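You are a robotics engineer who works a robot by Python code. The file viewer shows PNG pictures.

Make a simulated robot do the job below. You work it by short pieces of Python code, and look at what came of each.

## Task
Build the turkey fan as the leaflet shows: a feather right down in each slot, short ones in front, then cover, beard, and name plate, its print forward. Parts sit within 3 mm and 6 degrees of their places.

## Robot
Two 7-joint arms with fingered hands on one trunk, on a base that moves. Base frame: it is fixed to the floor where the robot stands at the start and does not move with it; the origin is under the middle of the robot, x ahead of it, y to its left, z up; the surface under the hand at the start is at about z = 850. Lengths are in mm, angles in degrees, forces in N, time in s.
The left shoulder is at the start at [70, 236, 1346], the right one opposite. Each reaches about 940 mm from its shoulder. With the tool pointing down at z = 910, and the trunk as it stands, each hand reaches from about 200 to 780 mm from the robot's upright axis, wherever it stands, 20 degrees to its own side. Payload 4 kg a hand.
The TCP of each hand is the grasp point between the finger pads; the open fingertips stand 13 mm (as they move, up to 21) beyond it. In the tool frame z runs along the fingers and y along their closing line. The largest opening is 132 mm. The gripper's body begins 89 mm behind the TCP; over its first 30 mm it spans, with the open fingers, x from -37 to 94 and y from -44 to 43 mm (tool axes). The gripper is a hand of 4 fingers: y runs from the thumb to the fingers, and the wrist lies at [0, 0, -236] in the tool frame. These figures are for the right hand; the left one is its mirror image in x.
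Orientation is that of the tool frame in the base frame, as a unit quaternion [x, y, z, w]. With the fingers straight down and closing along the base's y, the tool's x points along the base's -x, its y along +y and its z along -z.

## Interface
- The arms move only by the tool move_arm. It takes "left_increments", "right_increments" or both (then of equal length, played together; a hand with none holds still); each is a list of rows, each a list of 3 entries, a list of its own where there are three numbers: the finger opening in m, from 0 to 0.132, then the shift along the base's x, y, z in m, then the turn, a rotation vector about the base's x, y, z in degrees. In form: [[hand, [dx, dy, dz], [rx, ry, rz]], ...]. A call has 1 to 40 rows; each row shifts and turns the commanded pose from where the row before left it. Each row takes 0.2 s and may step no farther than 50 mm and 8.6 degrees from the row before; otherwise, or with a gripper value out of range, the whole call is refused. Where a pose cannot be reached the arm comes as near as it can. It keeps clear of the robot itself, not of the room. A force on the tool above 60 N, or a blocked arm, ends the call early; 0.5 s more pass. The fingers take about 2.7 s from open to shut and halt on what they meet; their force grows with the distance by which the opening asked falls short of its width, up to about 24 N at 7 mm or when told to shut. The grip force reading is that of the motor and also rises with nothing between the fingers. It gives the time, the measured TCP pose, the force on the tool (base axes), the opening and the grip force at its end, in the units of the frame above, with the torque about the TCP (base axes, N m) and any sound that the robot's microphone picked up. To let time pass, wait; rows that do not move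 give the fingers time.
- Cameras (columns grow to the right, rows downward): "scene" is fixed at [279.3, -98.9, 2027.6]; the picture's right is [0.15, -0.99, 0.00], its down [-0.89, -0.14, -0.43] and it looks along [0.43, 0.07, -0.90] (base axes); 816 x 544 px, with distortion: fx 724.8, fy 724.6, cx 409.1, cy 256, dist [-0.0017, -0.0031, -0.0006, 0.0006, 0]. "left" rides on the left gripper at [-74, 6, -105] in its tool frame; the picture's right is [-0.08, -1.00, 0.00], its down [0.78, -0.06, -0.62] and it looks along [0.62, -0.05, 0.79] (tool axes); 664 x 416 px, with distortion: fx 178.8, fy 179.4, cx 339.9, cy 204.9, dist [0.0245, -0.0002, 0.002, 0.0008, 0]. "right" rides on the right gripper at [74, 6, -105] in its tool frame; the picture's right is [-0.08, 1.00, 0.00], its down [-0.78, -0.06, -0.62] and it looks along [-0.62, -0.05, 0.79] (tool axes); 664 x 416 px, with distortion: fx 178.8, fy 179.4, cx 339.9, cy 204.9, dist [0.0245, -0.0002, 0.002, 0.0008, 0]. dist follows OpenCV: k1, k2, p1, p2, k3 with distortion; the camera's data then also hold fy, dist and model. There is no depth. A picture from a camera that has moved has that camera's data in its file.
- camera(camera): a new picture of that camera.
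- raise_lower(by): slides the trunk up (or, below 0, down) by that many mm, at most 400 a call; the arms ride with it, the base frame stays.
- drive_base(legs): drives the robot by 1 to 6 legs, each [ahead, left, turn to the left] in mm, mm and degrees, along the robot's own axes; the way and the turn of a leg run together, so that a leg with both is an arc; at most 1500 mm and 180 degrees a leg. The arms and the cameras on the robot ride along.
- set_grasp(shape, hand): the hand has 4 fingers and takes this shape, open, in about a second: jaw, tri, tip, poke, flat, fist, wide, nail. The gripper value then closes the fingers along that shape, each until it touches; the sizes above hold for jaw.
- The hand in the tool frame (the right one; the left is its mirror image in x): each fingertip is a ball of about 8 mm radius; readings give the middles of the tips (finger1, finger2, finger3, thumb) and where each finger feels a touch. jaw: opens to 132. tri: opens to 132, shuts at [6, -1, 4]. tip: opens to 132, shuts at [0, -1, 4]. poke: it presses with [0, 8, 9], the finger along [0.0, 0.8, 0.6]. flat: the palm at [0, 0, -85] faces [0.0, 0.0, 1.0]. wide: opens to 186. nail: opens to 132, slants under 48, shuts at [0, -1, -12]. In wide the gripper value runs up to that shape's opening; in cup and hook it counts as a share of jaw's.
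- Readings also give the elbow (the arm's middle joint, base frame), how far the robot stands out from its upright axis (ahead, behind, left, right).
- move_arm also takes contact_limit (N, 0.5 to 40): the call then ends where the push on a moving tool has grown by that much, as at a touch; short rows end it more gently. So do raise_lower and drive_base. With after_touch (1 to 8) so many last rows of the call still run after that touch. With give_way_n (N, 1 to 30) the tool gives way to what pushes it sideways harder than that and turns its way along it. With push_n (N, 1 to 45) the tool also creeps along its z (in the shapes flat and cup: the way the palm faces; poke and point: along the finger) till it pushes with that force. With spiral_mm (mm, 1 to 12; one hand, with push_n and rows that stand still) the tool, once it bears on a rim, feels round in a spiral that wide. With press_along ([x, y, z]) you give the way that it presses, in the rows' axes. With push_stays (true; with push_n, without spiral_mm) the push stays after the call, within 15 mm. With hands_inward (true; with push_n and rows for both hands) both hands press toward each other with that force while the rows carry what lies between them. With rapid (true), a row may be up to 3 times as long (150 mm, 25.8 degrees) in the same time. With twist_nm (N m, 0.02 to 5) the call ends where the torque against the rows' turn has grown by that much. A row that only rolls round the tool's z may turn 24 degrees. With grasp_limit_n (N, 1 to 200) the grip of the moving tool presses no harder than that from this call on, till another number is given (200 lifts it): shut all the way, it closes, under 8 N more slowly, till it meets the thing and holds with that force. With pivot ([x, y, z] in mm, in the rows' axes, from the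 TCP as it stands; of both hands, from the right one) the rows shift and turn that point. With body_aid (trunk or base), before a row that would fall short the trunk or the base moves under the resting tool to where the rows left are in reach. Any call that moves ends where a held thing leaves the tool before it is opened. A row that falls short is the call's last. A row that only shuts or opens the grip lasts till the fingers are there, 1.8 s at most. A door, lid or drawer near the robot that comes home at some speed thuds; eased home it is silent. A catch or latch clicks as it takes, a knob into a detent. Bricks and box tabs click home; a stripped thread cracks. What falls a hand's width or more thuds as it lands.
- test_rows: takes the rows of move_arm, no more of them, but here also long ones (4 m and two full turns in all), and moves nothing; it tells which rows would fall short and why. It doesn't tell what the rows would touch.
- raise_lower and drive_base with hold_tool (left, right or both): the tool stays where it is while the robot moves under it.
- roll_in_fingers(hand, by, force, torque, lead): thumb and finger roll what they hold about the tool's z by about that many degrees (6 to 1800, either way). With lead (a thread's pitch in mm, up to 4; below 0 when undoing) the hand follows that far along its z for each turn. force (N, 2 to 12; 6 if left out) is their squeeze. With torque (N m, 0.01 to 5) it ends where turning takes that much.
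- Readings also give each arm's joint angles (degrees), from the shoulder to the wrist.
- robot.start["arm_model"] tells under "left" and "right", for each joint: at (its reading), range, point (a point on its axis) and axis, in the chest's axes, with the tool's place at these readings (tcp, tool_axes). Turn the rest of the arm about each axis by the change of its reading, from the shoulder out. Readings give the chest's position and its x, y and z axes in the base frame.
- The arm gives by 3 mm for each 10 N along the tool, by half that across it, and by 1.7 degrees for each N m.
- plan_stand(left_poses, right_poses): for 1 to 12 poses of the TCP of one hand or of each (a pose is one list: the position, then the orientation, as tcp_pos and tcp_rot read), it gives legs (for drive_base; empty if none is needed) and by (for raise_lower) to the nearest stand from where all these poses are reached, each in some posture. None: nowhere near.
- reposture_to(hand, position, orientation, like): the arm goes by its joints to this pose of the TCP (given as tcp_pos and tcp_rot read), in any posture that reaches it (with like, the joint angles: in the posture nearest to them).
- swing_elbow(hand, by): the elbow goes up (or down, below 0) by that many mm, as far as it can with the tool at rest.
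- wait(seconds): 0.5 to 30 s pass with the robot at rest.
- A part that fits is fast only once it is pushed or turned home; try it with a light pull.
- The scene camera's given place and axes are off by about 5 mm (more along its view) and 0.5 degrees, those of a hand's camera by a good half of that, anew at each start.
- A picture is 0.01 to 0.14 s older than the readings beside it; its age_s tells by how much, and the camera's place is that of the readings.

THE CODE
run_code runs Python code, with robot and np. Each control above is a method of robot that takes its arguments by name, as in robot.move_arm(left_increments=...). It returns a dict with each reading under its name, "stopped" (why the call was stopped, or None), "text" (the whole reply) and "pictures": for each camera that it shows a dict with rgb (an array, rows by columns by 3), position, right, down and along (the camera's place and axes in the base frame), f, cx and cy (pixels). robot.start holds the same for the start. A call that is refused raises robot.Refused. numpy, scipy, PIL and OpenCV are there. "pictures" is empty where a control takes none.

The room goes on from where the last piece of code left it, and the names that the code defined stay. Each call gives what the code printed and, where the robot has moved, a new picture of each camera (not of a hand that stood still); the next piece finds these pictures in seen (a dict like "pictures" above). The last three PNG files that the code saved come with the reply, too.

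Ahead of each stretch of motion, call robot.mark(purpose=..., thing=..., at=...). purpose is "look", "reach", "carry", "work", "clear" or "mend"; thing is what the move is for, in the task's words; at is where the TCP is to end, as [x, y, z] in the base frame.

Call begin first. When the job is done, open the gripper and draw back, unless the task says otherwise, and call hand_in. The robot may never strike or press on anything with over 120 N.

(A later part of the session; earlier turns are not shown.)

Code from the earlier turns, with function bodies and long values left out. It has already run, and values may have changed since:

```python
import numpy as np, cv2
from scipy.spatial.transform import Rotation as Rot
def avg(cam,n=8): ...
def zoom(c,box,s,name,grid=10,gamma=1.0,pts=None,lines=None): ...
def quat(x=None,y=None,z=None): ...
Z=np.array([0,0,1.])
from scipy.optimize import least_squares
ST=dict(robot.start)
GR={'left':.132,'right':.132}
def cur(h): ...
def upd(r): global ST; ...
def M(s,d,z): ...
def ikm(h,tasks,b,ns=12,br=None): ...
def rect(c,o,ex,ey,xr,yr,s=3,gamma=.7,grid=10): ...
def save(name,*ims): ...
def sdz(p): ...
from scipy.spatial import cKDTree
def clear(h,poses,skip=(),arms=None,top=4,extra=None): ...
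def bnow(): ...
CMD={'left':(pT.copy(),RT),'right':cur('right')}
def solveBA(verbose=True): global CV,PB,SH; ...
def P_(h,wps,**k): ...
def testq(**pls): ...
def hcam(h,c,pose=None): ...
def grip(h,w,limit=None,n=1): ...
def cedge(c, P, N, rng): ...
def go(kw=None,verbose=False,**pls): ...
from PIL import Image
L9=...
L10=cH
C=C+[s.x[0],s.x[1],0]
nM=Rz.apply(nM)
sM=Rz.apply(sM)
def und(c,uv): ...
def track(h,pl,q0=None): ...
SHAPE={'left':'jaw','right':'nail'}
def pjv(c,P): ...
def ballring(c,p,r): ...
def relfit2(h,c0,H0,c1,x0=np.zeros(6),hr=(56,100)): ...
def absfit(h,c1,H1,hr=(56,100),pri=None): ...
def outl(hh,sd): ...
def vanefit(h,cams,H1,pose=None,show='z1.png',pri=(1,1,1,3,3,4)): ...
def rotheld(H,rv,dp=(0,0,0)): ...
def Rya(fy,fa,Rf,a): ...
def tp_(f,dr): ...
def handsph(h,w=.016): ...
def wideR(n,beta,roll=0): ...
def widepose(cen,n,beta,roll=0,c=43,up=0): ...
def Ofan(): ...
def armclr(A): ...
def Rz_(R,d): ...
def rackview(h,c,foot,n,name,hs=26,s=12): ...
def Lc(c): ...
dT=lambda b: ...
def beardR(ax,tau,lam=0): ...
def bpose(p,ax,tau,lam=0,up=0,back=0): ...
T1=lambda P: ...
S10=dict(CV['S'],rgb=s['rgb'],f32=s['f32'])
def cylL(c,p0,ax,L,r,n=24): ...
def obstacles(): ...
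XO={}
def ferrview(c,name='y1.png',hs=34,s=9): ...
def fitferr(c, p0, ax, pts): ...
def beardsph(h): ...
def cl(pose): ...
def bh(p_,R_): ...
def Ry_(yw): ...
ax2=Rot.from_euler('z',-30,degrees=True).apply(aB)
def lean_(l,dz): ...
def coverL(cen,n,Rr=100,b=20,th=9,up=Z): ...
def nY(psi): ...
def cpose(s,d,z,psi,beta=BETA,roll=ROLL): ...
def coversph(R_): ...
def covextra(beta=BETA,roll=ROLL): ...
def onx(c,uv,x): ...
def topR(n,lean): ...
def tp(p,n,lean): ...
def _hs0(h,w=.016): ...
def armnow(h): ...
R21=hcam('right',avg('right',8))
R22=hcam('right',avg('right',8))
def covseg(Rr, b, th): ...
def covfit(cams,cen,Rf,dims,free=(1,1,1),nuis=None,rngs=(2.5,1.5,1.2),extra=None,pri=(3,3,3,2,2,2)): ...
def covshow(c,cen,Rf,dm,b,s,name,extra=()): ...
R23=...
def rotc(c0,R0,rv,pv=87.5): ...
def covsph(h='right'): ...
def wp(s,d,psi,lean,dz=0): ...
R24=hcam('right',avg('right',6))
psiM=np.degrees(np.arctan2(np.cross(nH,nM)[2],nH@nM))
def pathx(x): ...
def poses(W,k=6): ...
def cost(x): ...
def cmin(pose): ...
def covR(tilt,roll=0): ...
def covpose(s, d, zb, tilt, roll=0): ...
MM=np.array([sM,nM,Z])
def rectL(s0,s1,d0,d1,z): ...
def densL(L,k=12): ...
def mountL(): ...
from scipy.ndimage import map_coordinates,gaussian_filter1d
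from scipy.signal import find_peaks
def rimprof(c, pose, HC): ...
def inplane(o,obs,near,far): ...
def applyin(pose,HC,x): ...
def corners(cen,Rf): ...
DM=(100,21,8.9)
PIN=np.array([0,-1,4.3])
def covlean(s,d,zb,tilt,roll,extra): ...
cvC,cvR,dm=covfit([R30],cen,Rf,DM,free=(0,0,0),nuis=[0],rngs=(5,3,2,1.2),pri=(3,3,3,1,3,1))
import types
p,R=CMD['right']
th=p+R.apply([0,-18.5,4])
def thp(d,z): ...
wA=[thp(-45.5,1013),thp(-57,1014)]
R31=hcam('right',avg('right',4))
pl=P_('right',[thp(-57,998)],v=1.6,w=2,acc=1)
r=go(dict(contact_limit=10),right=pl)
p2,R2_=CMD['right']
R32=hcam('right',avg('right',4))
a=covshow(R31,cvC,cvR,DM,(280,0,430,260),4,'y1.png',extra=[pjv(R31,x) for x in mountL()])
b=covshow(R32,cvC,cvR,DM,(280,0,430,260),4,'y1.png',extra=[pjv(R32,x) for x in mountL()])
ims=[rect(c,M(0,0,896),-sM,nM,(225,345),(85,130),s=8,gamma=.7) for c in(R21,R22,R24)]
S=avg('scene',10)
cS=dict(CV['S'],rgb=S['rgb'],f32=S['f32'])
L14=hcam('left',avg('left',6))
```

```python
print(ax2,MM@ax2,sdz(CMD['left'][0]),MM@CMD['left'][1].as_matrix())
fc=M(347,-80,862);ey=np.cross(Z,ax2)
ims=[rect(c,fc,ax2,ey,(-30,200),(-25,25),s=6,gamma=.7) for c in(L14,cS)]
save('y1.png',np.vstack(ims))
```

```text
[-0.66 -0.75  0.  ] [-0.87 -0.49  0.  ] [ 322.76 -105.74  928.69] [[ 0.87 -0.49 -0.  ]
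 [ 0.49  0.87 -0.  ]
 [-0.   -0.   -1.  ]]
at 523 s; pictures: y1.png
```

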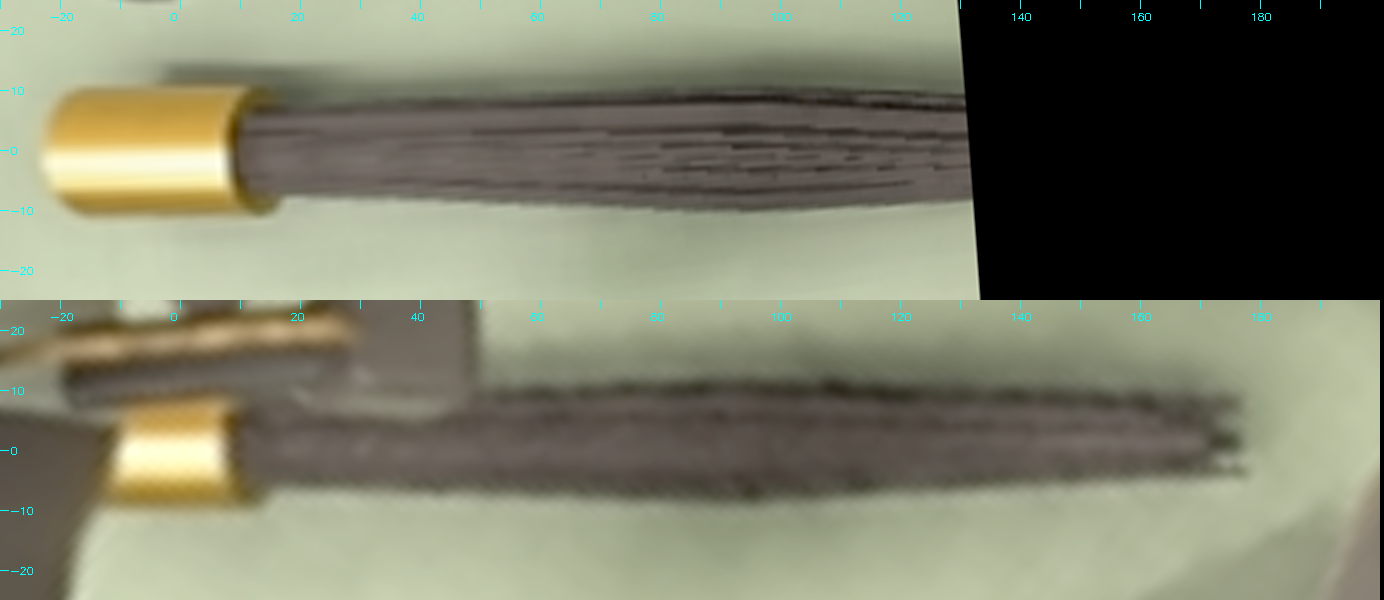

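```python
C0=np.r_[C[:2],0]
def bx(s,d,z,st=1.5): return np.array([M(a_,b_,c_) for a_ in np.linspace(*s,max(2,int(abs(s[1]-s[0])/st)+1)) for b_ in np.linspace(*d,max(2,int(abs(d[1]-d[0])/st)+1)) for c_ in np.linspace(*z,3)])
XO['ribs']=bx((-106,106),(-66.5,-62.5),(875,890))
XO['pchan']=np.vstack([bx((-44.5,44.5),(-131.3,-128),(875,883.5)),bx((-44.5,44.5),(-140,-136.7),(875,883.5)),bx((41,44.5),(-140,-128),(875,883.5)),bx((-44.5,-41),(-140,-128),(875,883.5))])
XO['pocket']=np.vstack([bx((67,106),(-82.4,-78.3),(874,881.5)),bx((67,106),(-111.7,-107.5),(874,881.5)),bx((101.7,106),(-111.7,-78.3),(874,881.5)),bx((67,71),(-87,-78),(874,881.5)),bx((67,71),(-111.7,-104),(874,881.5)),bx((-20,0),(-82.4,-78.3),(874,881.5)),bx((-20,0),(-111.7,-107.5),(874,881.5))])
XO['btop']=bx((0,110),(-130,-70),(872.9,873),2)
SHAPE['left']='jaw'
def beardhand(a,lam,pitch,zend,s_end=101.0,d=-95.,yaw=0):
    # pinch a mm from the ferrule's centre; hair up by pitch; ferrule's end face centre at (s_end,d,zend)
    ax=-sM*np.cos(np.radians(pitch))+Z*np.sin(np.radians(pitch));ax=Rot.from_euler('z',yaw,degrees=True).apply(ax)
    pin=M(s_end,d,zend)+ax*(a+14.8);up=Z-ax*(Z@ax);up/=np.linalg.norm(up)
    R=Rot.from_rotvec(ax*np.radians(lam))*quat(x=-ax,z=-up);return pin-R.apply(PIN),R
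x=beardhand(31,24,0,890);print(MM@x[1].as_matrix())
for a in(31,48):
  for lam in(22,26,30):
    for pitch,ze in((0,891),(6,886),(8,885)):
        x=beardhand(a,lam,pitch,ze);print(a,lam,pitch,ze,end=' ');clear('left',[(*x,.016),(*x,.024)],top=4,skip=('base',))
```

```text
[[ 1.    0.   -0.  ]
 [-0.    0.91  0.41]
 [-0.    0.41 -0.91]]
31 22 0 891 left clear [('cover_', -1.6, 1, 9), ('btop', 1.5, 1, 45), ('pocket', 2.5, 1, 45), ('pchan', 4.7, 1, 48)]
31 22 6 886 left clear [('cover_', -1.7, 1, 39), ('btop', 1.3, 1, 45), ('pocket', 2.9, 1, 45), ('ribs', 3.5, 1, 30)]
31 22 8 885 left clear [('cover_', -1.7, 1, 39), ('btop', 1.9, 1, 45), ('pocket', 3.1, 1, 45), ('ribs', 3.4, 1, 30)]
31 26 0 891 left clear [('btop', 0.2, 1, 45), ('cover_', 0.6, 1, 4), ('pocket', 2.2, 1, 45), ('pchan', 3.6, 1, 48)]
31 26 6 886 left clear [('btop', 0.0, 1, 45), ('cover_', 0.7, 1, 19), ('pocket', 2.8, 1, 45), ('pchan', 3.7, 1, 48)]
31 26 8 885 left clear [('cover_', 0.6, 1, 19), ('btop', 0.6, 1, 45), ('pocket', 2.9, 1, 45), ('pchan', 4.1, 1, 48)]
31 30 0 891 left clear [('btop', -1.0, 1, 45), ('pocket', 2.0, 1, 45), ('pchan', 2.8, 1, 48), ('cover_', 2.9, 1, 4)]
31 30 6 886 left clear [('btop', -1.2, 1, 45), ('pchan', 2.7, 1, 48), ('pocket', 2.7, 0, 45), ('cover_', 2.8, 1, 4)]
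31 30 8 885 left clear [('btop', -0.6, 1, 45), ('cover_', 2.9, 1, 19), ('pocket', 2.9, 0, 45), ('pchan', 3.0, 1, 48)]
48 22 0 891 left clear [('cover_', -1.6, 1, 9), ('pchan', 0.1, 1, 48), ('btop', 1.5, 1, 45), ('ribs', 5.0, 1, 15)]
48 22 6 886 left clear [('cover_', -1.7, 1, 24), ('pchan', 1.1, 1, 47), ('btop', 3.1, 1, 45), ('ribs', 4.4, 1, 30)]
48 22 8 885 left clear [('cover_', -1.7, 1, 9), ('pchan', 2.0, 1, 47), ('btop', 4.3, 1, 45), ('ribs', 4.6, 1, 30)]
48 26 0 891 left clear [('pchan', -1.6, 1, 48), ('btop', 0.2, 1, 45), ('cover_', 0.6, 1, 4), ('ribs', 6.2, 1, 15)]
48 26 6 886 left clear [('pchan', -0.3, 1, 48), ('cover_', 0.6, 1, 4), ('btop', 1.8, 1, 45), ('ribs', 5.6, 1, 30)]
48 26 8 885 left clear [('cover_', 0.7, 1, 4), ('pchan', 0.7, 1, 48), ('btop', 3.0, 1, 45), ('ribs', 5.8, 1, 30)]
48 30 0 891 left clear [('pchan', -3.1, 1, 48), ('btop', -1.1, 1, 45), ('cover_', 2.9, 1, 4), ('ribs', 7.4, 1, 15)]
48 30 6 886 left clear [('pchan', -1.9, 1, 48), ('btop', 0.5, 1, 45), ('cover_', 2.8, 1, 34), ('ribs', 6.8, 1, 30)]
48 30 8 885 left clear [('pchan', -0.9, 1, 48), ('btop', 1.8, 1, 45), ('cover_', 2.8, 1, 19), ('ribs', 7.1, 1, 30)]
at 523 s; pictures: none, as the robot has not moved
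```

```python
XO['plate']=np.array([M(s,105.3,z) for s in np.arange(-325,-243,4) for z in(875,883,891.5)])
p,R=CMD['right']
Wp2=[(-3,-84,1016,psiM,24),(-60,-125,1030,psiM,14),(-300,-125,1035,0,4),(-410,-70,1035,-5,0),(-435,5,1030,-8,0),(-370,85,990,-5,0),(-292,104,950,0,0),(-284.5,105.3,925,0,0)]
wps=[(*tp(M(*w[:3]),nY(w[3]),w[4]),g) for w,g in zip(Wp2,(.017,.018,.022,.024,.026,.028,.028,.028))]
plR=P_('right',wps,v=[8,22,38,34,30,28,22,10],w=4,blend=35);print(len(plR))
As=track('right',plR);clear('right',plR[2:],arms=As[2:],top=10)
clear('right',plR[:3],top=3)
x=beardhand(33,28,5,887.5);sc,Q,P=ikm('left',[('b',*x)],bnow(),ns=30);print(sc,Q.round())
```

```text
34
right track margins [11, 11, 11, 11, 11, 12, 15, 16, 18, 20, 16, 14, 12, 11, 12, 14, 18, 20, 19, 19, 19, 20, 21, 22, 23, 23, 24, 24, 24, 25, 25, 25, 26, 25] end q [  82.   21. -118.   64.  -59.    6.  -44.]
right clear [('cover_', 0.5, 0, 45), ('b-3', 10.5, 21, 9), ('f-0.5', 13.7, 0, 56), ('f0.5', 17.2, 0, 56), ('hub', 23.8, 0, 45), ('m-0.5', 25.4, 0, 56), ('m0.5', 27.0, 0, 56), ('plate', 30.9, 31, 45), ('b-2', 31.6, 31, 71), ('m-2.5', 39.6, 13, 56)]
right clear [('cover_', -3.5, 0, 45), ('f-0.5', 11.9, 0, 56), ('f0.5', 15.4, 0, 56)]
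[25.57] [[  59.   43. -116.  118.  -24.  -63.  136.]]
at 523 s; pictures: none, as the robot has not moved
```

```python
Wp2=[(-3,-80,1020,psiM,24),(-60,-125,1032,psiM,14),(-300,-135,1035,0,4),(-440,-75,1035,-8,0),(-462,15,1035,-15,0),(-385,92,1000,-10,0),(-296,106,952,0,0),(-284.5,105.3,925,0,0)]
wps=[(*tp(M(*w[:3]),nY(w[3]),w[4]),g) for w,g in zip(Wp2,(.017,.018,.022,.024,.026,.028,.028,.028))]
plR=P_('right',wps,v=[8,22,38,34,30,28,22,10],w=4,blend=35);print(len(plR))
As=track('right',plR);clear('right',plR[5:],arms=As[5:],top=10)
TA=cKDTree(np.vstack([v for k,v in obstacles().items() if k!='table']));Sx=handsph('right',.028);cl_=[round(cmin(x)) for x in plR];print(cl_)
if min(cl_[8:-3])>=25 and testq(right=plR):
    robot.mark(purpose='reach',thing='name plate',at=wps[-1][0].tolist())
    r=go(right=plR)
    S11=avg('scene',12);cS=dict(CV['S'],rgb=S11['rgb'],f32=S11['f32']);S11=cS;R33=hcam('right',avg('right',6))
    zoom(cS,(380,285,540,410),8,'y1.png',10,gamma=.7)
    zoom(R33,(250,60,430,260),5,'y2.png',10,gamma=.7)
```

```text
36
right track margins [11, 11, 11, 11, 11, 12, 14, 16, 18, 20, 16, 13, 11, 10, 10, 12, 16, 20, 18, 18, 18, 18, 19, 20, 21, 21, 22, 23, 23, 24, 25, 25, 25, 26, 26, 26] end q [  82.   21. -118.   64.  -58.    6.  -44.]
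right clear [('f-0.5', 15.8, 0, 56), ('cover_', 19.6, 0, 45), ('f0.5', 28.4, 0, 56), ('b-3', 30.1, 20, 9), ('m-0.5', 30.8, 0, 56), ('plate', 30.9, 30, 45), ('b-2', 31.6, 30, 71), ('m0.5', 36.7, 0, 56), ('hub', 43.3, 0, 45), ('holder', 45.1, 30, 45)]
[-1, 0, 3, 10, 14, 14, 21, 31, 38, 45, 44, 48, 59, 59, 58, 50, 50, 62, 77, 80, 80, 74, 62, 45, 32, 30, 37, 39, 40, 43, 46, 47, 43, 36, 32, 31]
['every row is in reach']
right rows 35 err [-2.2  -0.66 -1.7 ] [ 0.14 -0.18 -0.15]
stopped: None clock 530.7
right pos [757.6, -438.9, 927.6] rot [-0.622, 0.783, 0.0, 0.002] F [-0.2, 0.3, -0.1] w 26.1 gf 0.0 q [84.8, 21.7, -122.0, 67.4, -56.2, 7.8, -40.8] elbow [526.9, -526.2, 1389.8]
at 531 s; pictures: scene, right, y1.png, y2.png
```

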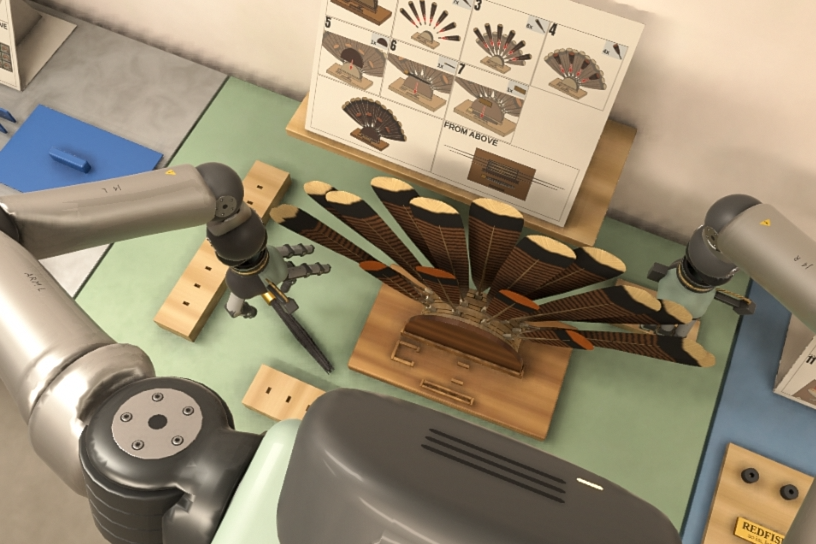

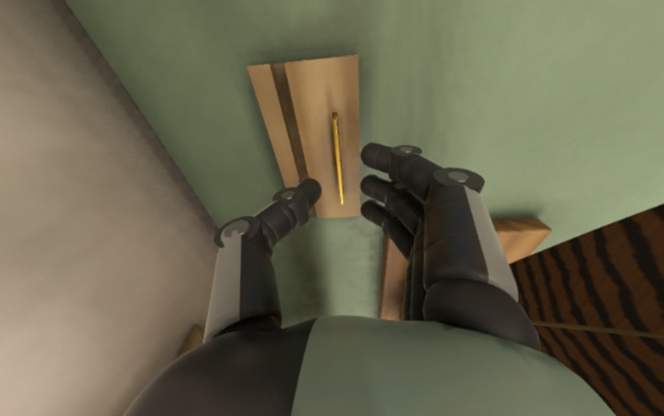

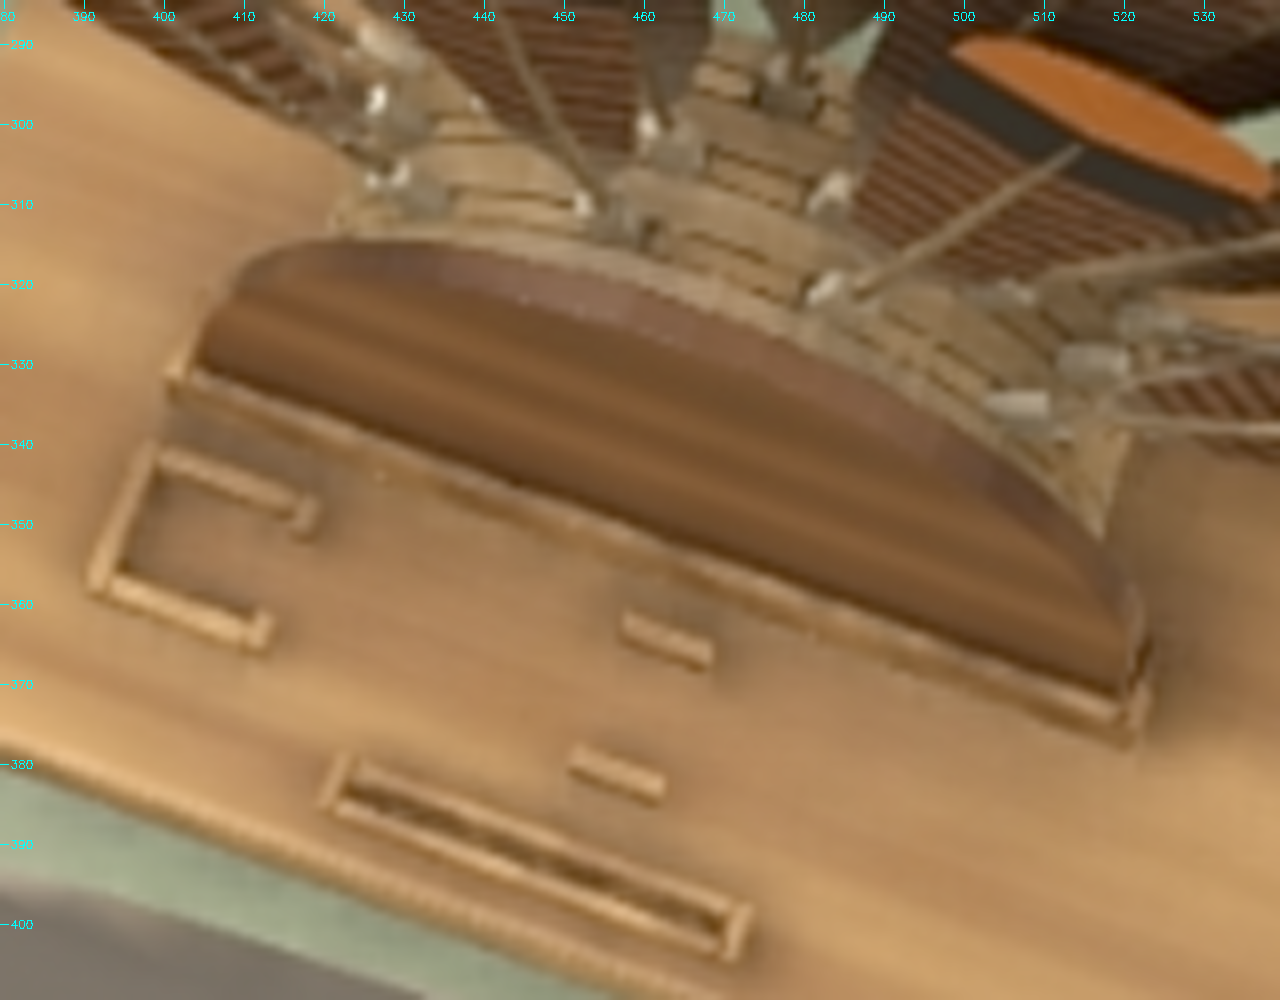

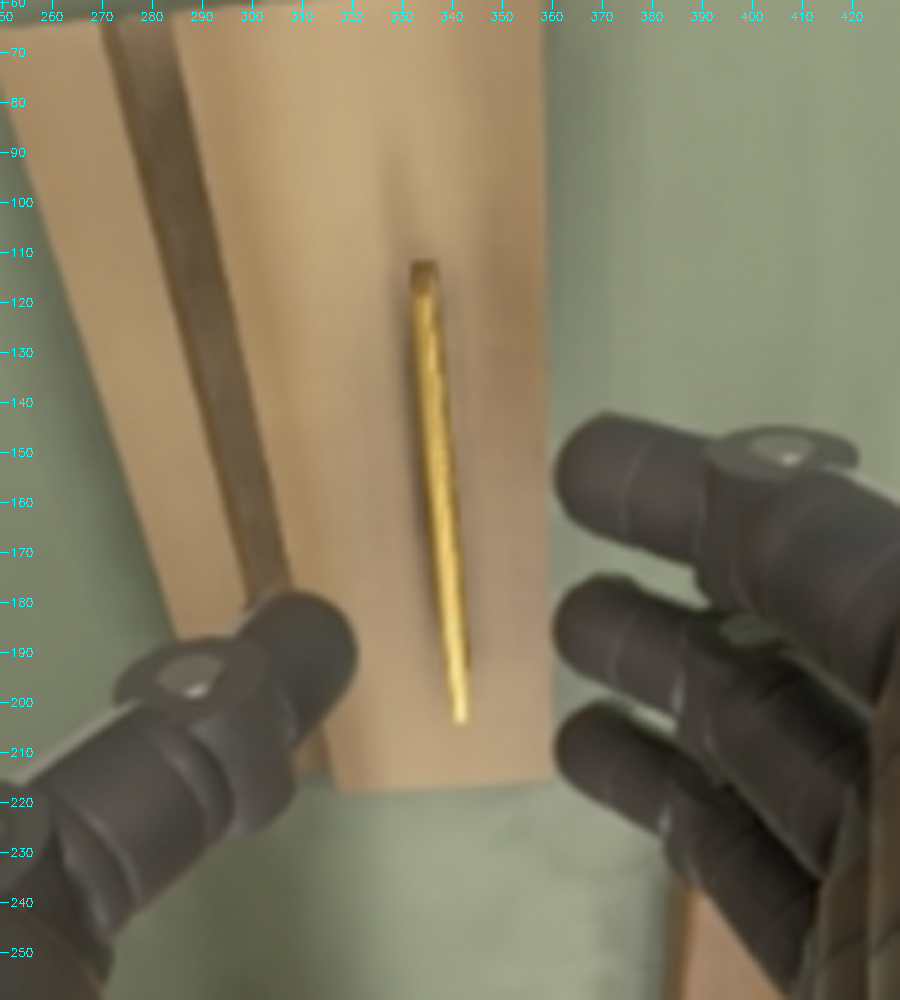

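```python
Rf=covR(0);cen=M(0,-56.3,898)
a_,b_,dm=covfit([S11],cen,Rf,DM,free=(0,0,0),nuis=[0],rngs=(2.5,1.5,1.2),pri=(.5,3,.7,1,3,1));corners(a_,b_);print('top',sdz(a_+b_.apply([0,0,100])))
b=covshow(S11,cen,Rf,DM,(392,305,532,385),9,'y2.png');save('y2.png',b[1])
aG=33
def beardgrip(up=0): 
    R=quat(x=-ax2,z=-Z);return fc+ax2*aG+Z*up-R.apply(PIN),R
g=beardgrip(0);print(sdz(g[0]),np.degrees((g[1]*CMD['left'][1].inv()).as_rotvec()))
for up in(0,1,2):clear('left',[(*beardgrip(up),w) for w in(.04,.028,.016)],top=3)
clear('left',[(*CMD['left'],.132)],top=3)
print(ST['left_joint angles'],sdz(cur('left')[0]),sdz(CMD['left'][0]))
```

```text
n [46] centre [  0.52 -56.56 897.84] rot n,t,e [ 0.39 -0.71  0.1 ] dims [100.   21.    8.9] sd [0.38 0.28 0.63 0.94 0.26 0.16 2.   2.   2.  ] rms 0.74 offs [[0.0, 0.0, 0.0]]
axes [[0.0016, 0.9999, 0.0125], [1.0, -0.0017, 0.0068], [-0.0068, -0.0125, 0.9999]]
[[-99.3, -60.6, 876.1], [-99.3, -51.7, 876.2]]
[[100.7, -60.9, 877.5], [100.7, -52.0, 877.6]]
top [ -0.16 -57.8  997.83]
[317.74 -95.28 866.3 ] [ 0.03 -0.07 -0.07]
left clear [('table', 2.0, 0, 45), ('m2.5', 27.6, 0, 66), ('b3', 47.6, 2, 69)]
left clear [('table', 3.0, 2, 45), ('m2.5', 27.6, 2, 66), ('b3', 47.5, 2, 69)]
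left clear [('table', 4.0, 2, 45), ('m2.5', 27.5, 2, 66), ('b3', 47.4, 2, 69)]
left clear [('b3', 24.8, 0, 39), ('m2.5', 43.0, 0, 65), ('table', 64.5, 0, 45)]
[64.0, 73.1, -97.0, 108.5, -61.3, -16.6, 93.6] [ 323.45 -104.84  927.7 ] [ 322.76 -105.74  928.69]
at 531 s; pictures: y2.png
```

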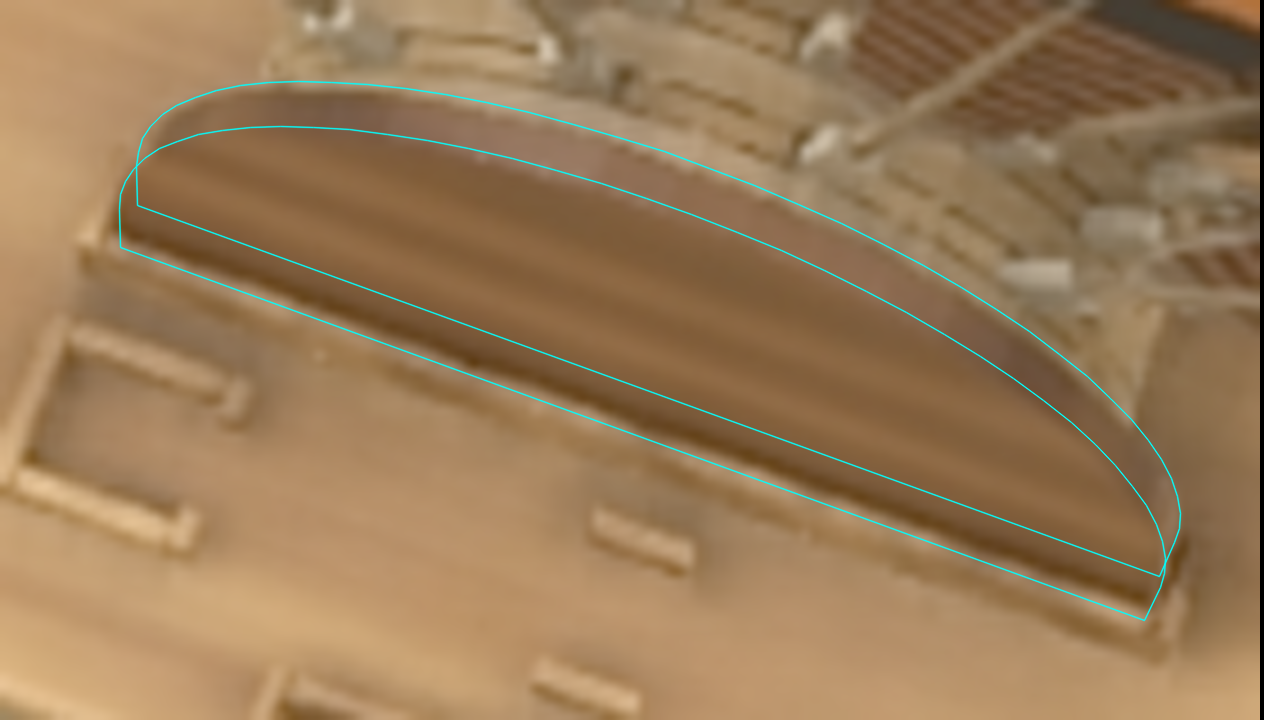

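```python
g=beardgrip(.7)
robot.mark(purpose='reach',thing='beard',at=g[0].tolist())
r=upd(robot.set_grasp(shape='jaw',hand='left'));SHAPE['left']='jaw';GR['left']=.132;print(r['left_grip_width'])
pl=P_('left',[(*beardgrip(16),.038),(*g,.036)],v=[6,3.5],w=2,blend=4,acc=2);pl=[pl[0]]+[(p,R,.036) for p,R,_ in pl[1:]];print(len(pl))
r=go(dict(contact_limit=4),left=pl)
L15=hcam('left',avg('left',5))
print(r['text'][r['text'].find('left_tcp'):][:420])
p,R=CMD['left']
zoom(L15,(240,60,440,260),5,'y1.png',10,gamma=.7,lines=cylL(L15,fc-ax2*15.3,ax2,29.5,10.5)+[pjv(L15,[fc,fc+ax2*60])])
```

```text
130.7
16
left rows 15 err [ 1.44 -0.92  0.7 ] [-0.15  0.06  0.09]
stopped: None clock 536.0
left pos [691.3, 191.4, 867.7] rot [0.911, 0.413, -0.001, 0.001] F [0.1, -0.5, 0.1] w 36.7 gf 0.0 q [58.1, 66.6, -98.3, 98.9, -53.8, -17.4, 89.6] elbow [545.2, 373.2, 1349.0]
left_tcp_pos: [691.3, 191.4, 867.7]
left_tcp_rot: [0.911, 0.413, -0.001, 0.001]
left_wrist_force: [0.1, -0.5, 0.1]
left_ft_torque: [0.01, 0.02, 0.0]
left_grip_width: 36.7
left_gripper_force: 0.0
left_shape: jaw
left_fingertips: [[-22.7, 26.0, 5.2], [0.4, 26.1, 5.7], [23.1, 25.7, 4.0], [0.4, -27.3, 3.3]]
left_joint angles: [58.1, 66.6, -98.3, 98.9, -53.8, -17.4, 89.6]
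left_elbow: [545.2, 373.2, 1349.0]
right_tcp_pos:
at 536 s; pictures: scene, left, y1.png
```

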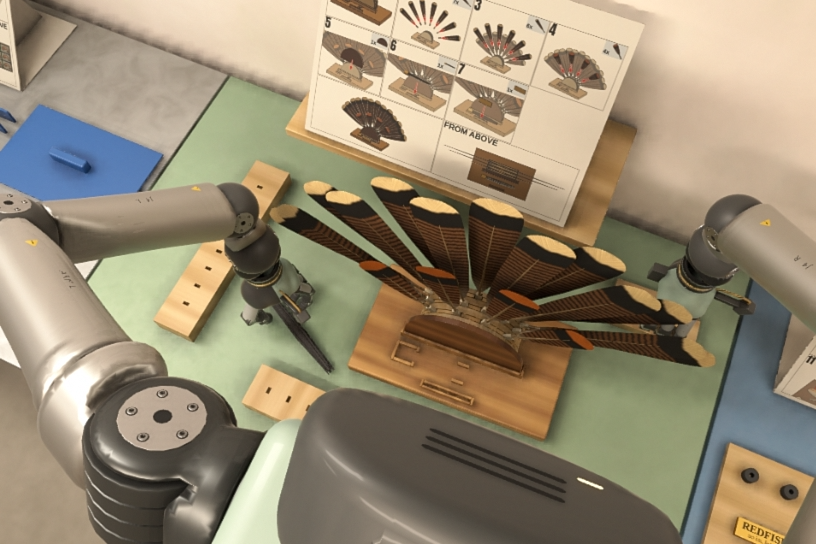

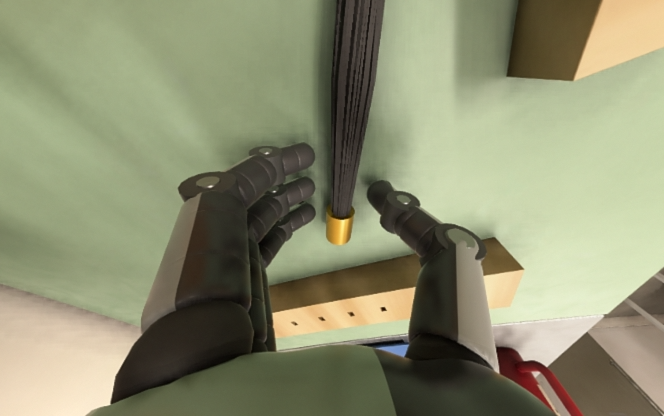

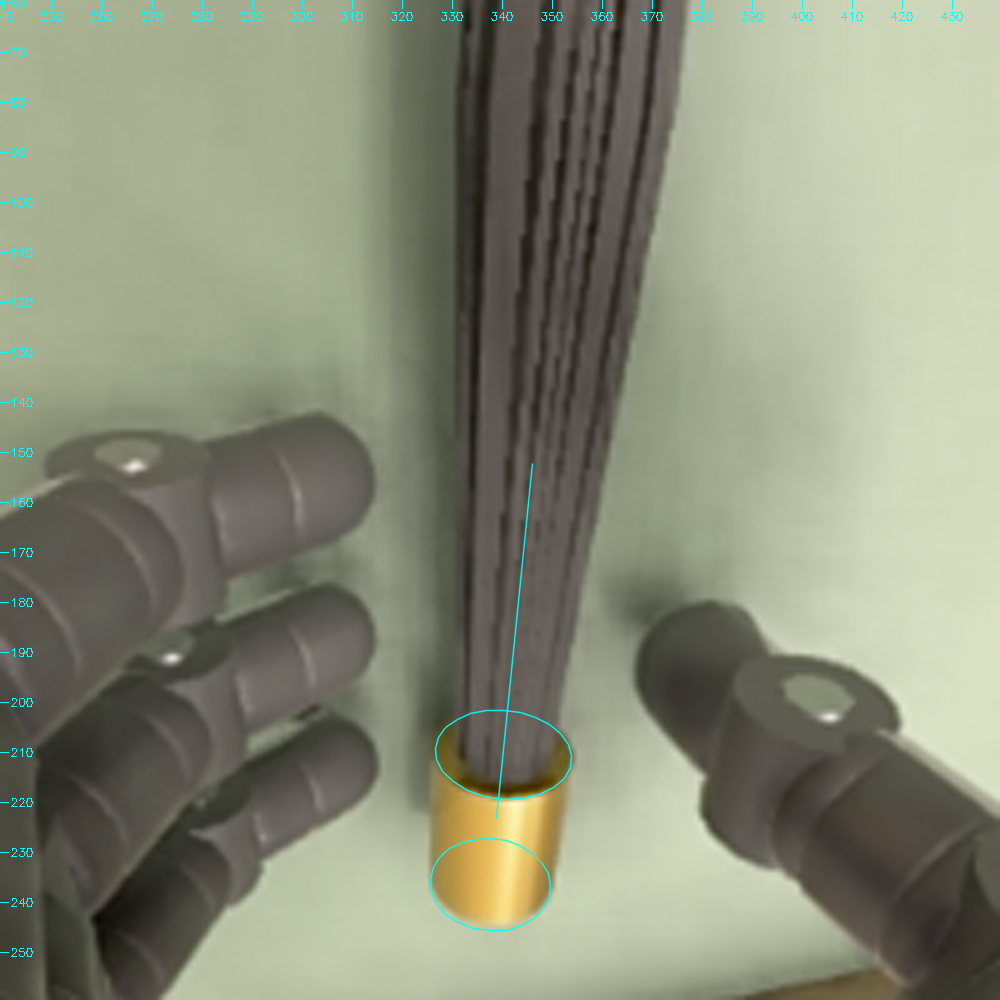

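```python
r=grip('left',0,10)
L16=hcam('left',avg('left',5))
zoom(L16,(260,60,420,260),5,'y1.png',10,gamma=.7,lines=cylL(L16,fc-ax2*14.3,ax2,28.5,11)+[pjv(L16,[fc,fc+ax2*100])])
```

```text
left_tcp_pos: [691.0, 191.6, 867.8]
left_tcp_rot: [0.911, 0.413, -0.001, 0.001]
left_wrist_force: [0.4, 0.0, 0.4]
left_mean force: [-0.02, -0.04, 0.07]
left_ft_torque: [-0.04, 0.03, 0.02]
left_grip_width: 15.3
left_gripper_force: 10.2
left_shape: jaw
left_fingertips: [[-23.1, 14.5, 4.5], [-0.5, 12.4, 4.4], [22.8, 15.4, 4.8], [0.1, -16.9, 3.1]]
left_touch: [[-23.2, 9.1, 5.0], [0.3, 7.4, 5.5], [22.8, 10.0, 5.1], [0.8, -10.1, 3.7]]
left_joint angles: [58.1, 66.5, -98.3, 99.0, -53.8, -17.5, 89.7]
left_elbow: [545.2, 373.2, 1349.0]
left joints allow a turn about the tool's z of: [270.0, -80.0]
stops so far: 1
at 538 s; pictures: scene, left, y1.png
```

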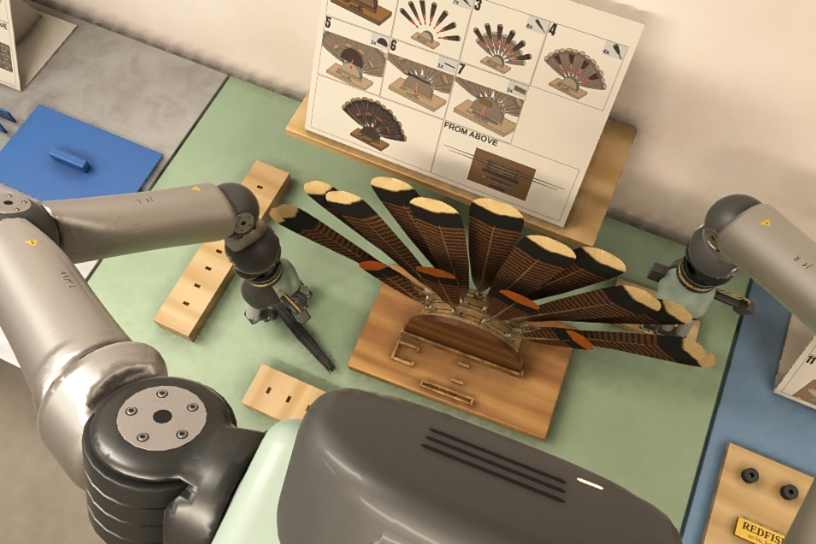

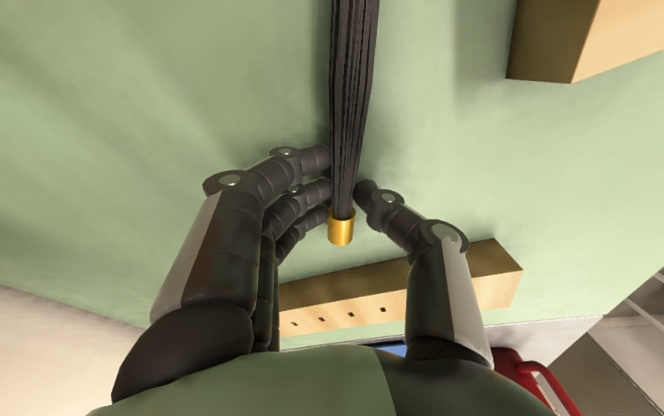

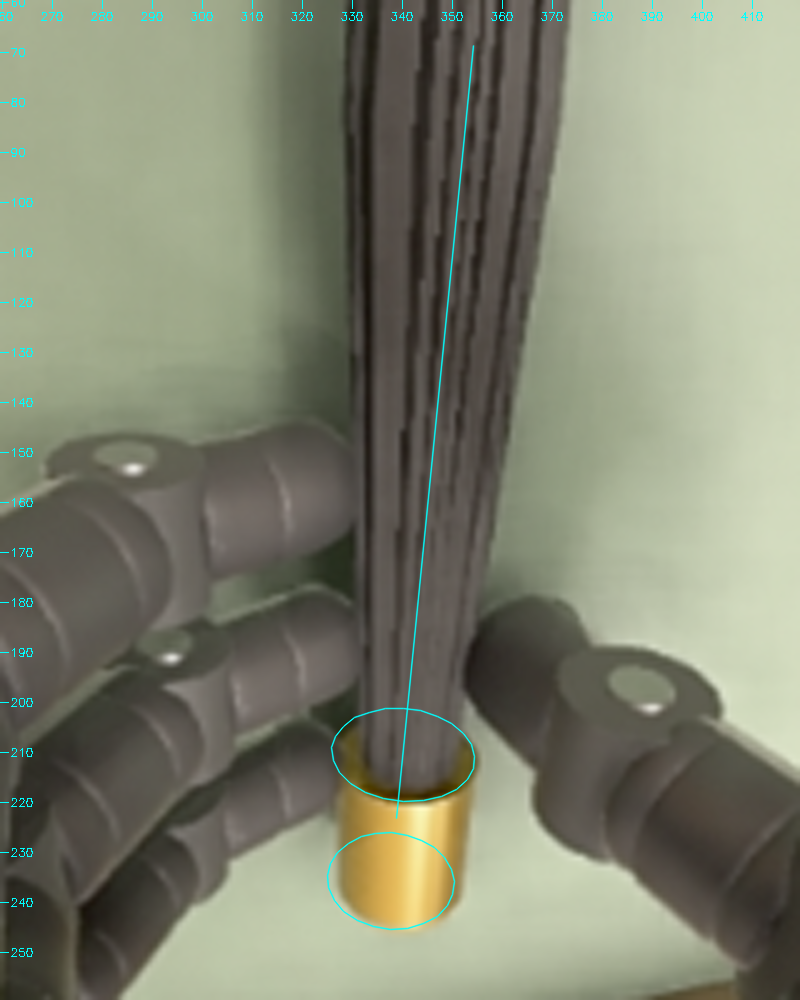

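```python
RA=np.array([14,30,50,70,93,120,177]);RR_=np.array([7,7.5,8.3,9.2,10.3,9.2,6.7])
def bsegs(c,f0,ax,rr=None,FR=11,FL=14.25,amax=118):
    out=[];rr=RR_ if rr is None else rr
    v=f0-c['position'];w=np.cross(v,ax);w/=np.linalg.norm(w);u=np.cross(ax,w);u*=-np.sign(u@v);D=abs(v@u)
    def sil(a,r_,sg): k=r_/D;return f0+ax*a+r_*(sg*w*np.sqrt(1-k*k)+u*k)
    for sg in(-1,1):
        for a in np.arange(22,amax,8.):out.append(('h',a,np.array([sil(a+e_,np.interp(a+e_,RA,rr),sg) for e_ in(-3,3)])))
        for a in(-8,0,8):out.append(('f',a,np.array([sil(a+e_,FR,sg) for e_ in(-3,3)])))
    for a in(-FL,FL):
        for t in(-45,-20,0,20,45):out.append(('e',a,np.array([f0+ax*a+FR*(u*np.cos(np.radians(t+e_))+w*np.sin(np.radians(t+e_))) for e_ in(-9,9)])))
    return out
def bfit(c,f0,ax,rngs=(4,2.5,1.5),pri=(3,3,1.5,4,2),skip=lambda k,a:False,show=None,**kw):
    ey=np.cross(Z,ax);ey/=np.linalg.norm(ey);ez=np.cross(ax,ey)
    def un(x):
        a_=ax+ey*np.radians(x[3])+ez*np.radians(x[4]);a_/=np.linalg.norm(a_);return f0+ax*33+ax*x[0]+ey*x[1]+ez*x[2]-a_*33,a_
    x=np.zeros(5)
    for rng_ in rngs:
        ms=[]
        for j,(k,a,P) in enumerate(bsegs(c,*un(x),**kw)):
            A_,B_=pjv(c,P)
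            if min(A_[1],B_[1])<4 or skip(k,a):continue
            T_=(B_-A_)/np.linalg.norm(B_-A_);N=np.array([-T_[1],T_[0]]);m=cedge(c,np.linspace(A_,B_,7),N,rng_)
            if m and m[1]>6:ms.append((j,(A_+B_)/2+N*m[0],N,k,a))
        def f(x):
            sg=bsegs(c,*un(x),**kw);r_=np.array([(pjv(c,sg[j][2].mean(0))[0]-q)@N/.3 for j,q,N,_,_ in ms]);return np.r_[r_/(1+(r_/1.5)**2)**.4,x/pri]
        s=least_squares(f,x);x=s.x
    print('n',len(ms),'x',x.round(2),'sd',np.sqrt(np.diag(np.linalg.inv(s.jac.T@s.jac))).round(2),'rms',s.fun.std().round(2))
    if show:print([(m[3],m[4],round(v,1)) for m,v in zip(ms,s.fun)])
    return un(x)
def bshow(c,f0,ax,box,s,name,extra=()):
    zoom(c,box,s,name,10,gamma=.7);i0=np.array(Image.open(name));zoom(c,box,s,name,0,gamma=.7,lines=[pjv(c,P) for _,_,P in bsegs(c,f0,ax)]+list(extra));save(name,i0,np.array(Image.open(name)))
fA,aA=bfit(L15,fc,ax2,pri=(3,3,.2,4,.2),show=1);print(sdz(fA),MM@aA)
fB,aB_=bfit(L16,fA,aA,pri=(3,3,1.5,4,2),show=1);print(sdz(fB),MM@aB_)
bshow(L16,fB,aB_,(300,0,400,255),4,'y1.png')
```

```text
n 40 x [ 0.7  -0.26  0.03  0.29  0.18] sd [0.26 0.07 0.19 0.08 0.18] rms 0.99
[('h', np.float64(22.0), np.float64(-1.3)), ('h', np.float64(30.0), np.float64(-1.3)), ('h', np.float64(38.0), np.float64(-1.2)), ('h', np.float64(46.0), np.float64(-1.2)), ('h', np.float64(54.0), np.float64(-1.8)), ('h', np.float64(62.0), np.float64(0.9)), ('h', np.float64(70.0), np.float64(1.8)), ('h', np.float64(78.0), np.float64(1.7)), ('h', np.float64(86.0), np.float64(1.6)), ('h', np.float64(94.0), np.float64(1.7)), ('h', np.float64(102.0), np.float64(1.5)), ('h', np.float64(110.0), np.float64(1.5)), ('f', -8, np.float64(0.6)), ('f', 0, np.float64(0.0)), ('f', 8, np.float64(1.2)), ('h', np.float64(22.0), np.float64(-0.7)), ('h', np.float64(30.0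), np.float64(-0.3)), ('h', np.float64(38.0), np.float64(-0.7)), ('h', np.float64(46.0), np.float64(-0.5)), ('h', np.float64(54.0), np.float64(-0.8)), ('h', np.float64(62.0), np.float64(-0.2)), ('h', np.float64(70.0), np.float64(-0.5)), ('h', np.float64(78.0), np.float64(-0.5)), ('h', np.float64(86.0), np.float64(-0.0)), ('h', np.float64(94.0), np.float64(-0.5)), ('h', np.float64(102.0), np.float64(-0.0)), ('h', np.float64(110.0), np.float64(0.3)), ('f', -8, np.float64(1.5)), ('f', 0, np.float64(1.5)), ('f', 8, np.float64(1.7)), ('e', -14.25, np.float64(-0.4)), ('e', -14.25, np.float64(0.1)), ('e', -14.25, np.float64(1.0)), ('e', -14.25, np.float64(0.8)), ('e', -14.25, np.float64(1.2)), ('e', 14.25, np.float64(-1.2)), ('e', 14.25, np.float64(-0.7)), ('e', 14.25, np.float64(-0.8)), ('e', 14.25, np.float64(0.2)), ('e', 14.25, np.float64(0.8))]
[346.6  -80.72 861.93] [-0.87 -0.49  0.  ]
n 40 x [-4.85 -0.64 -4.03  0.82 -1.35] sd [0.45 0.07 0.39 0.07 0.31] rms 0.85
[('h', np.float64(22.0), np.float64(0.2)), ('h', np.float64(30.0), np.float64(0.6)), ('h', np.float64(38.0), np.float64(0.2)), ('h', np.float64(46.0), np.float64(-0.1)), ('h', np.float64(54.0), np.float64(-0.7)), ('h', np.float64(62.0), np.float64(-1.0)), ('h', np.float64(70.0), np.float64(-1.3)), ('h', np.float64(78.0), np.float64(-1.4)), ('h', np.float64(86.0), np.float64(-1.4)), ('h', np.float64(94.0), np.float64(-1.1)), ('h', np.float64(102.0), np.float64(0.2)), ('h', np.float64(110.0), np.float64(0.2)), ('f', -8, np.float64(0.5)), ('f', 0, np.float64(-1.1)), ('f', 8, np.float64(-1.0)), ('h', np.float64(22.0), np.float64(-1.5)), ('h', np.float64(30.0), np.float64(1.5)), ('h', np.float64(38.0), np.float64(0.7)), ('h', np.float64(46.0), np.float64(-1.3)), ('h', np.float64(54.0), np.float64(-1.2)), ('h', np.float64(62.0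), np.float64(-0.7)), ('h', np.float64(70.0), np.float64(-0.1)), ('h', np.float64(78.0), np.float64(0.6)), ('h', np.float64(86.0), np.float64(0.7)), ('h', np.float64(94.0), np.float64(0.7)), ('h', np.float64(102.0), np.float64(-0.3)), ('h', np.float64(110.0), np.float64(0.7)), ('f', -8, np.float64(0.0)), ('f', 0, np.float64(0.4)), ('f', 8, np.float64(0.9)), ('e', -14.25, np.float64(0.1)), ('e', -14.25, np.float64(0.3)), ('e', -14.25, np.float64(0.6)), ('e', -14.25, np.float64(-0.1)), ('e', -14.25, np.float64(-0.1)), ('e', 14.25, np.float64(-0.4)), ('e', 14.25, np.float64(-0.6)), ('e', 14.25, np.float64(-0.4)), ('e', 14.25, np.float64(-0.0)), ('e', 14.25, np.float64(0.6))]
[351.37 -79.35 858.66] [-0.88 -0.47 -0.02]
at 538 s; pictures: y1.png
```

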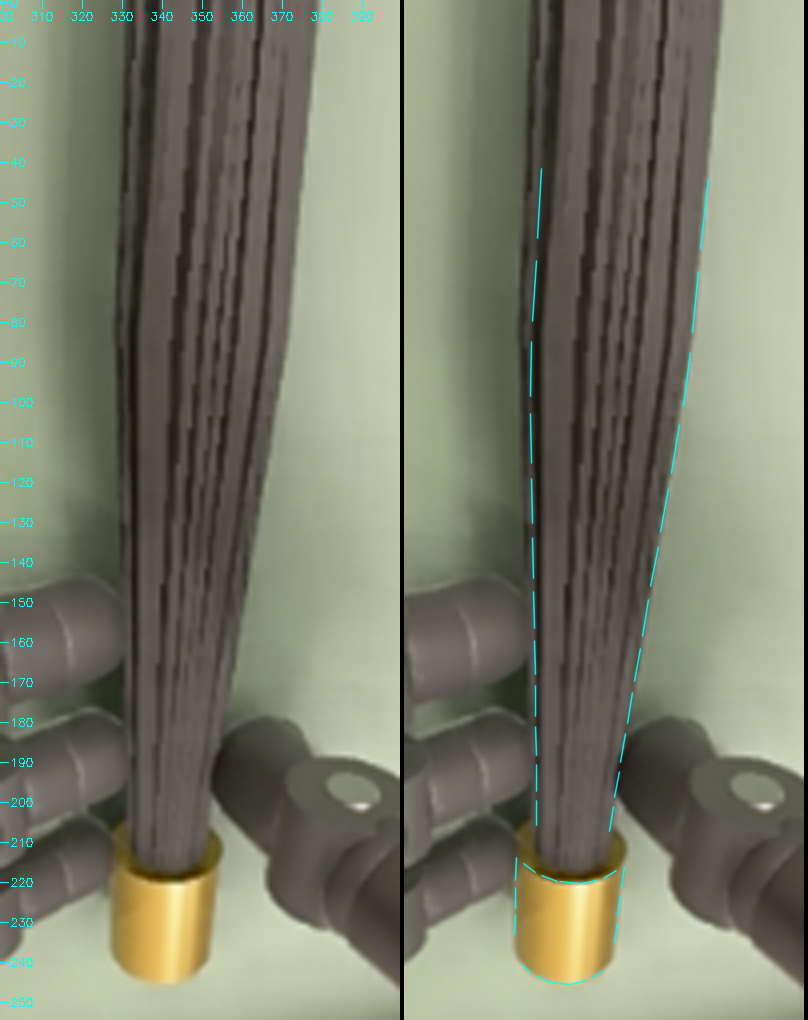

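```python
def chanimg(c,wv,clip=None):
    g=c['f32']@np.array(wv,float)
    if clip:g=np.clip(g,*clip)
    o=dict(c);o['f32']=np.repeat(g[...,None],3,2);return o
def hairprof(c,f0,ax,wv,As=np.arange(24,120,8.),rng_=9):
    # half-level crossings of the colour contrast, from outside in
    g=c['f32']@np.array(wv,float);v=f0-c['position'];w=np.cross(v,ax);w/=np.linalg.norm(w);out=[]
    for a in As:
        row=[a]
        for sg in(-1,1):
            ys=np.arange(15,2,-.05);pr=0
            for e_ in(-2,-1,0,1,2):
                uv=pjv(c,f0+ax*(a+e_)+sg*ys[:,None]*w);pr=pr+map_coordinates(g,[uv[:,1],uv[:,0]],order=1,mode='nearest')/5
            d=-gaussian_filter1d(pr,6,order=1);row.append(round(ys[d.argmax()],2))
        out.append(row)
    return np.array(out)
for c in(L15,L16):
    h_=hairprof(c,fc,ax2,(-.5,1,-.5));print(np.c_[h_[:,0],(h_[:,1]+h_[:,2])/2,(h_[:,2]-h_[:,1])/2].T.round(2))
v=fc-L15['position'];w=np.cross(v,ax2);print(MM@(w/np.linalg.norm(w)),MM@np.cross(Z,ax2))
```

```text
[[ 24.    32.    40.    48.    56.    64.    72.    80.    88.    96.   104.   112.  ]
 [  7.8    8.02   8.38   8.65   8.98   9.28   9.6    9.93  10.2   10.42  10.07   9.73]
 [  0.05  -0.12  -0.07  -0.1   -0.12  -0.12  -0.25  -0.23  -0.15  -0.17  -0.27  -0.33]]
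[[ 24.    32.    40.    48.    56.    64.    72.    80.    88.    96.   104.   112.  ]
 [  7.42   8.9    8.48   8.73   7.75   9.3    9.62   9.95  10.27  10.45  10.05   9.7 ]
 [  0.38   3.7    0.08  -0.17   0.9   -0.65  -0.82  -1.05  -1.33  -1.5   -1.8   -2.05]]
[ 0.49 -0.87  0.07] [-0.49  0.87  0.  ]
at 538 s; pictures: none, as the robot has not moved
```

```python
RA=np.array([14,24,95,112,177]);RR_=np.array([7.35,7.75,10.47,9.7,6.8])
ey=np.cross(Z,ax2);f0=fc-ey*1.15;a0=Rot.from_euler('z',1.63,degrees=True).apply(ax2)
fB,aB_=bfit(L16,f0,a0,rngs=(1.5,1.2),pri=(3,.2,.1,.1,.1),skip=lambda k,a:k=='h');print(sdz(fB),MM@aB_)
p,R=CMD['left'];BH=(R.inv().apply(fB-p),R.inv().apply(aB_));print(BH)
def bnowp(pose=None):
    p,R=pose or CMD['left'];return p+R.apply(BH[0]),R.apply(BH[1])
def bhand(lam,pitch,zend,s_end=101.0,d=-95.,yaw=0):
    ax=-sM*np.cos(np.radians(pitch))+Z*np.sin(np.radians(pitch));ax=Rot.from_euler('z',yaw,degrees=True).apply(ax)
    up=Z-ax*(Z@ax);up/=np.linalg.norm(up);dn=Rot.from_rotvec(ax*np.radians(lam)).apply(-up)
    zt=np.array([0,0,1.])-BH[1]*BH[1][2];zt/=np.linalg.norm(zt)
    R=Rot.from_matrix(np.c_[ax,dn,np.cross(ax,dn)]@np.c_[BH[1],zt,np.cross(BH[1],zt)].T)
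    return M(s_end,d,zend)+ax*14.25-R.apply(BH[0]),R
def bsph(): return np.array([[*(BH[0]+BH[1]*a),np.interp(a,[-14,14,14.1,95,177],[11,11,7.4,10.5,7])] for a in np.arange(-4,176,6.)])
x=bhand(28,5,887.5);print(sdz(x[0]),MM@x[1].as_matrix());clear('left',[(*x,.015)],top=5,skip=('base',));clear('left',[(*x,.022)],top=5,skip=('base',))
hovB=bhand(28,5,906,99,-103)
wps=[(p+Z*22,R),bhand(6,3,925,300,-112,-22),bhand(20,5,925,170,-118,-7),hovB]
plL=P_('left',wps,v=[7,16,22,12],w=3.5,blend=25);print(len(plL));print(MM@bnowp(wps[1])[1])
As=track('left',plL);clear('left',[(p_,R_,.015) for p_,R_,_ in plL[2:]],arms=As[2:],extra=bsph(),top=10)
```

```text
n 16 x [-0.38 -0.01 -0.03  0.    0.05] sd [0.18 0.12 0.1  0.1  0.1 ] rms 0.82
[347.9  -80.84 861.95] [-0.89 -0.46  0.  ]
(array([33.38, -2.17,  5.05]), array([-1.  ,  0.03, -0.  ]))
[ 53.94 -96.28 896.65] [[ 1.    0.01 -0.08]
 [ 0.02  0.88  0.47]
 [-0.07  0.47 -0.88]]
left clear [('btop', 3.1, 0, 45), ('pocket', 4.4, 0, 45), ('cover_', 4.8, 0, 34), ('pchan', 5.4, 0, 49), ('ribs', 8.4, 0, 30)]
left clear [('btop', 1.4, 0, 45), ('cover_', 2.1, 0, 34), ('pchan', 3.5, 0, 48), ('pocket', 4.1, 0, 45), ('ribs', 6.7, 0, 30)]
25
[-0.93 -0.37  0.05]
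left track margins [30, 30, 30, 29, 28, 28, 28, 28, 29, 28, 25, 22, 20, 18, 17, 16, 16, 16, 17, 17, 18, 19, 20, 21, 21] end q [ 45.  47. -96. 123. -34. -67. 128.]
left clear [('table', 4.7, 0, 71), ('cover_', 12.6, 22, 34), ('pchan', 14.7, 22, 45), ('pocket', 14.8, 22, 70), ('m2.5', 19.3, 0, 100), ('btop', 21.5, 22, 45), ('base', 21.8, 22, 45), ('ribs', 26.4, 22, 30), ('hub', 29.0, 22, 34), ('rack2', 32.7, 4, 99)]
at 538 s; pictures: none, as the robot has not moved
```

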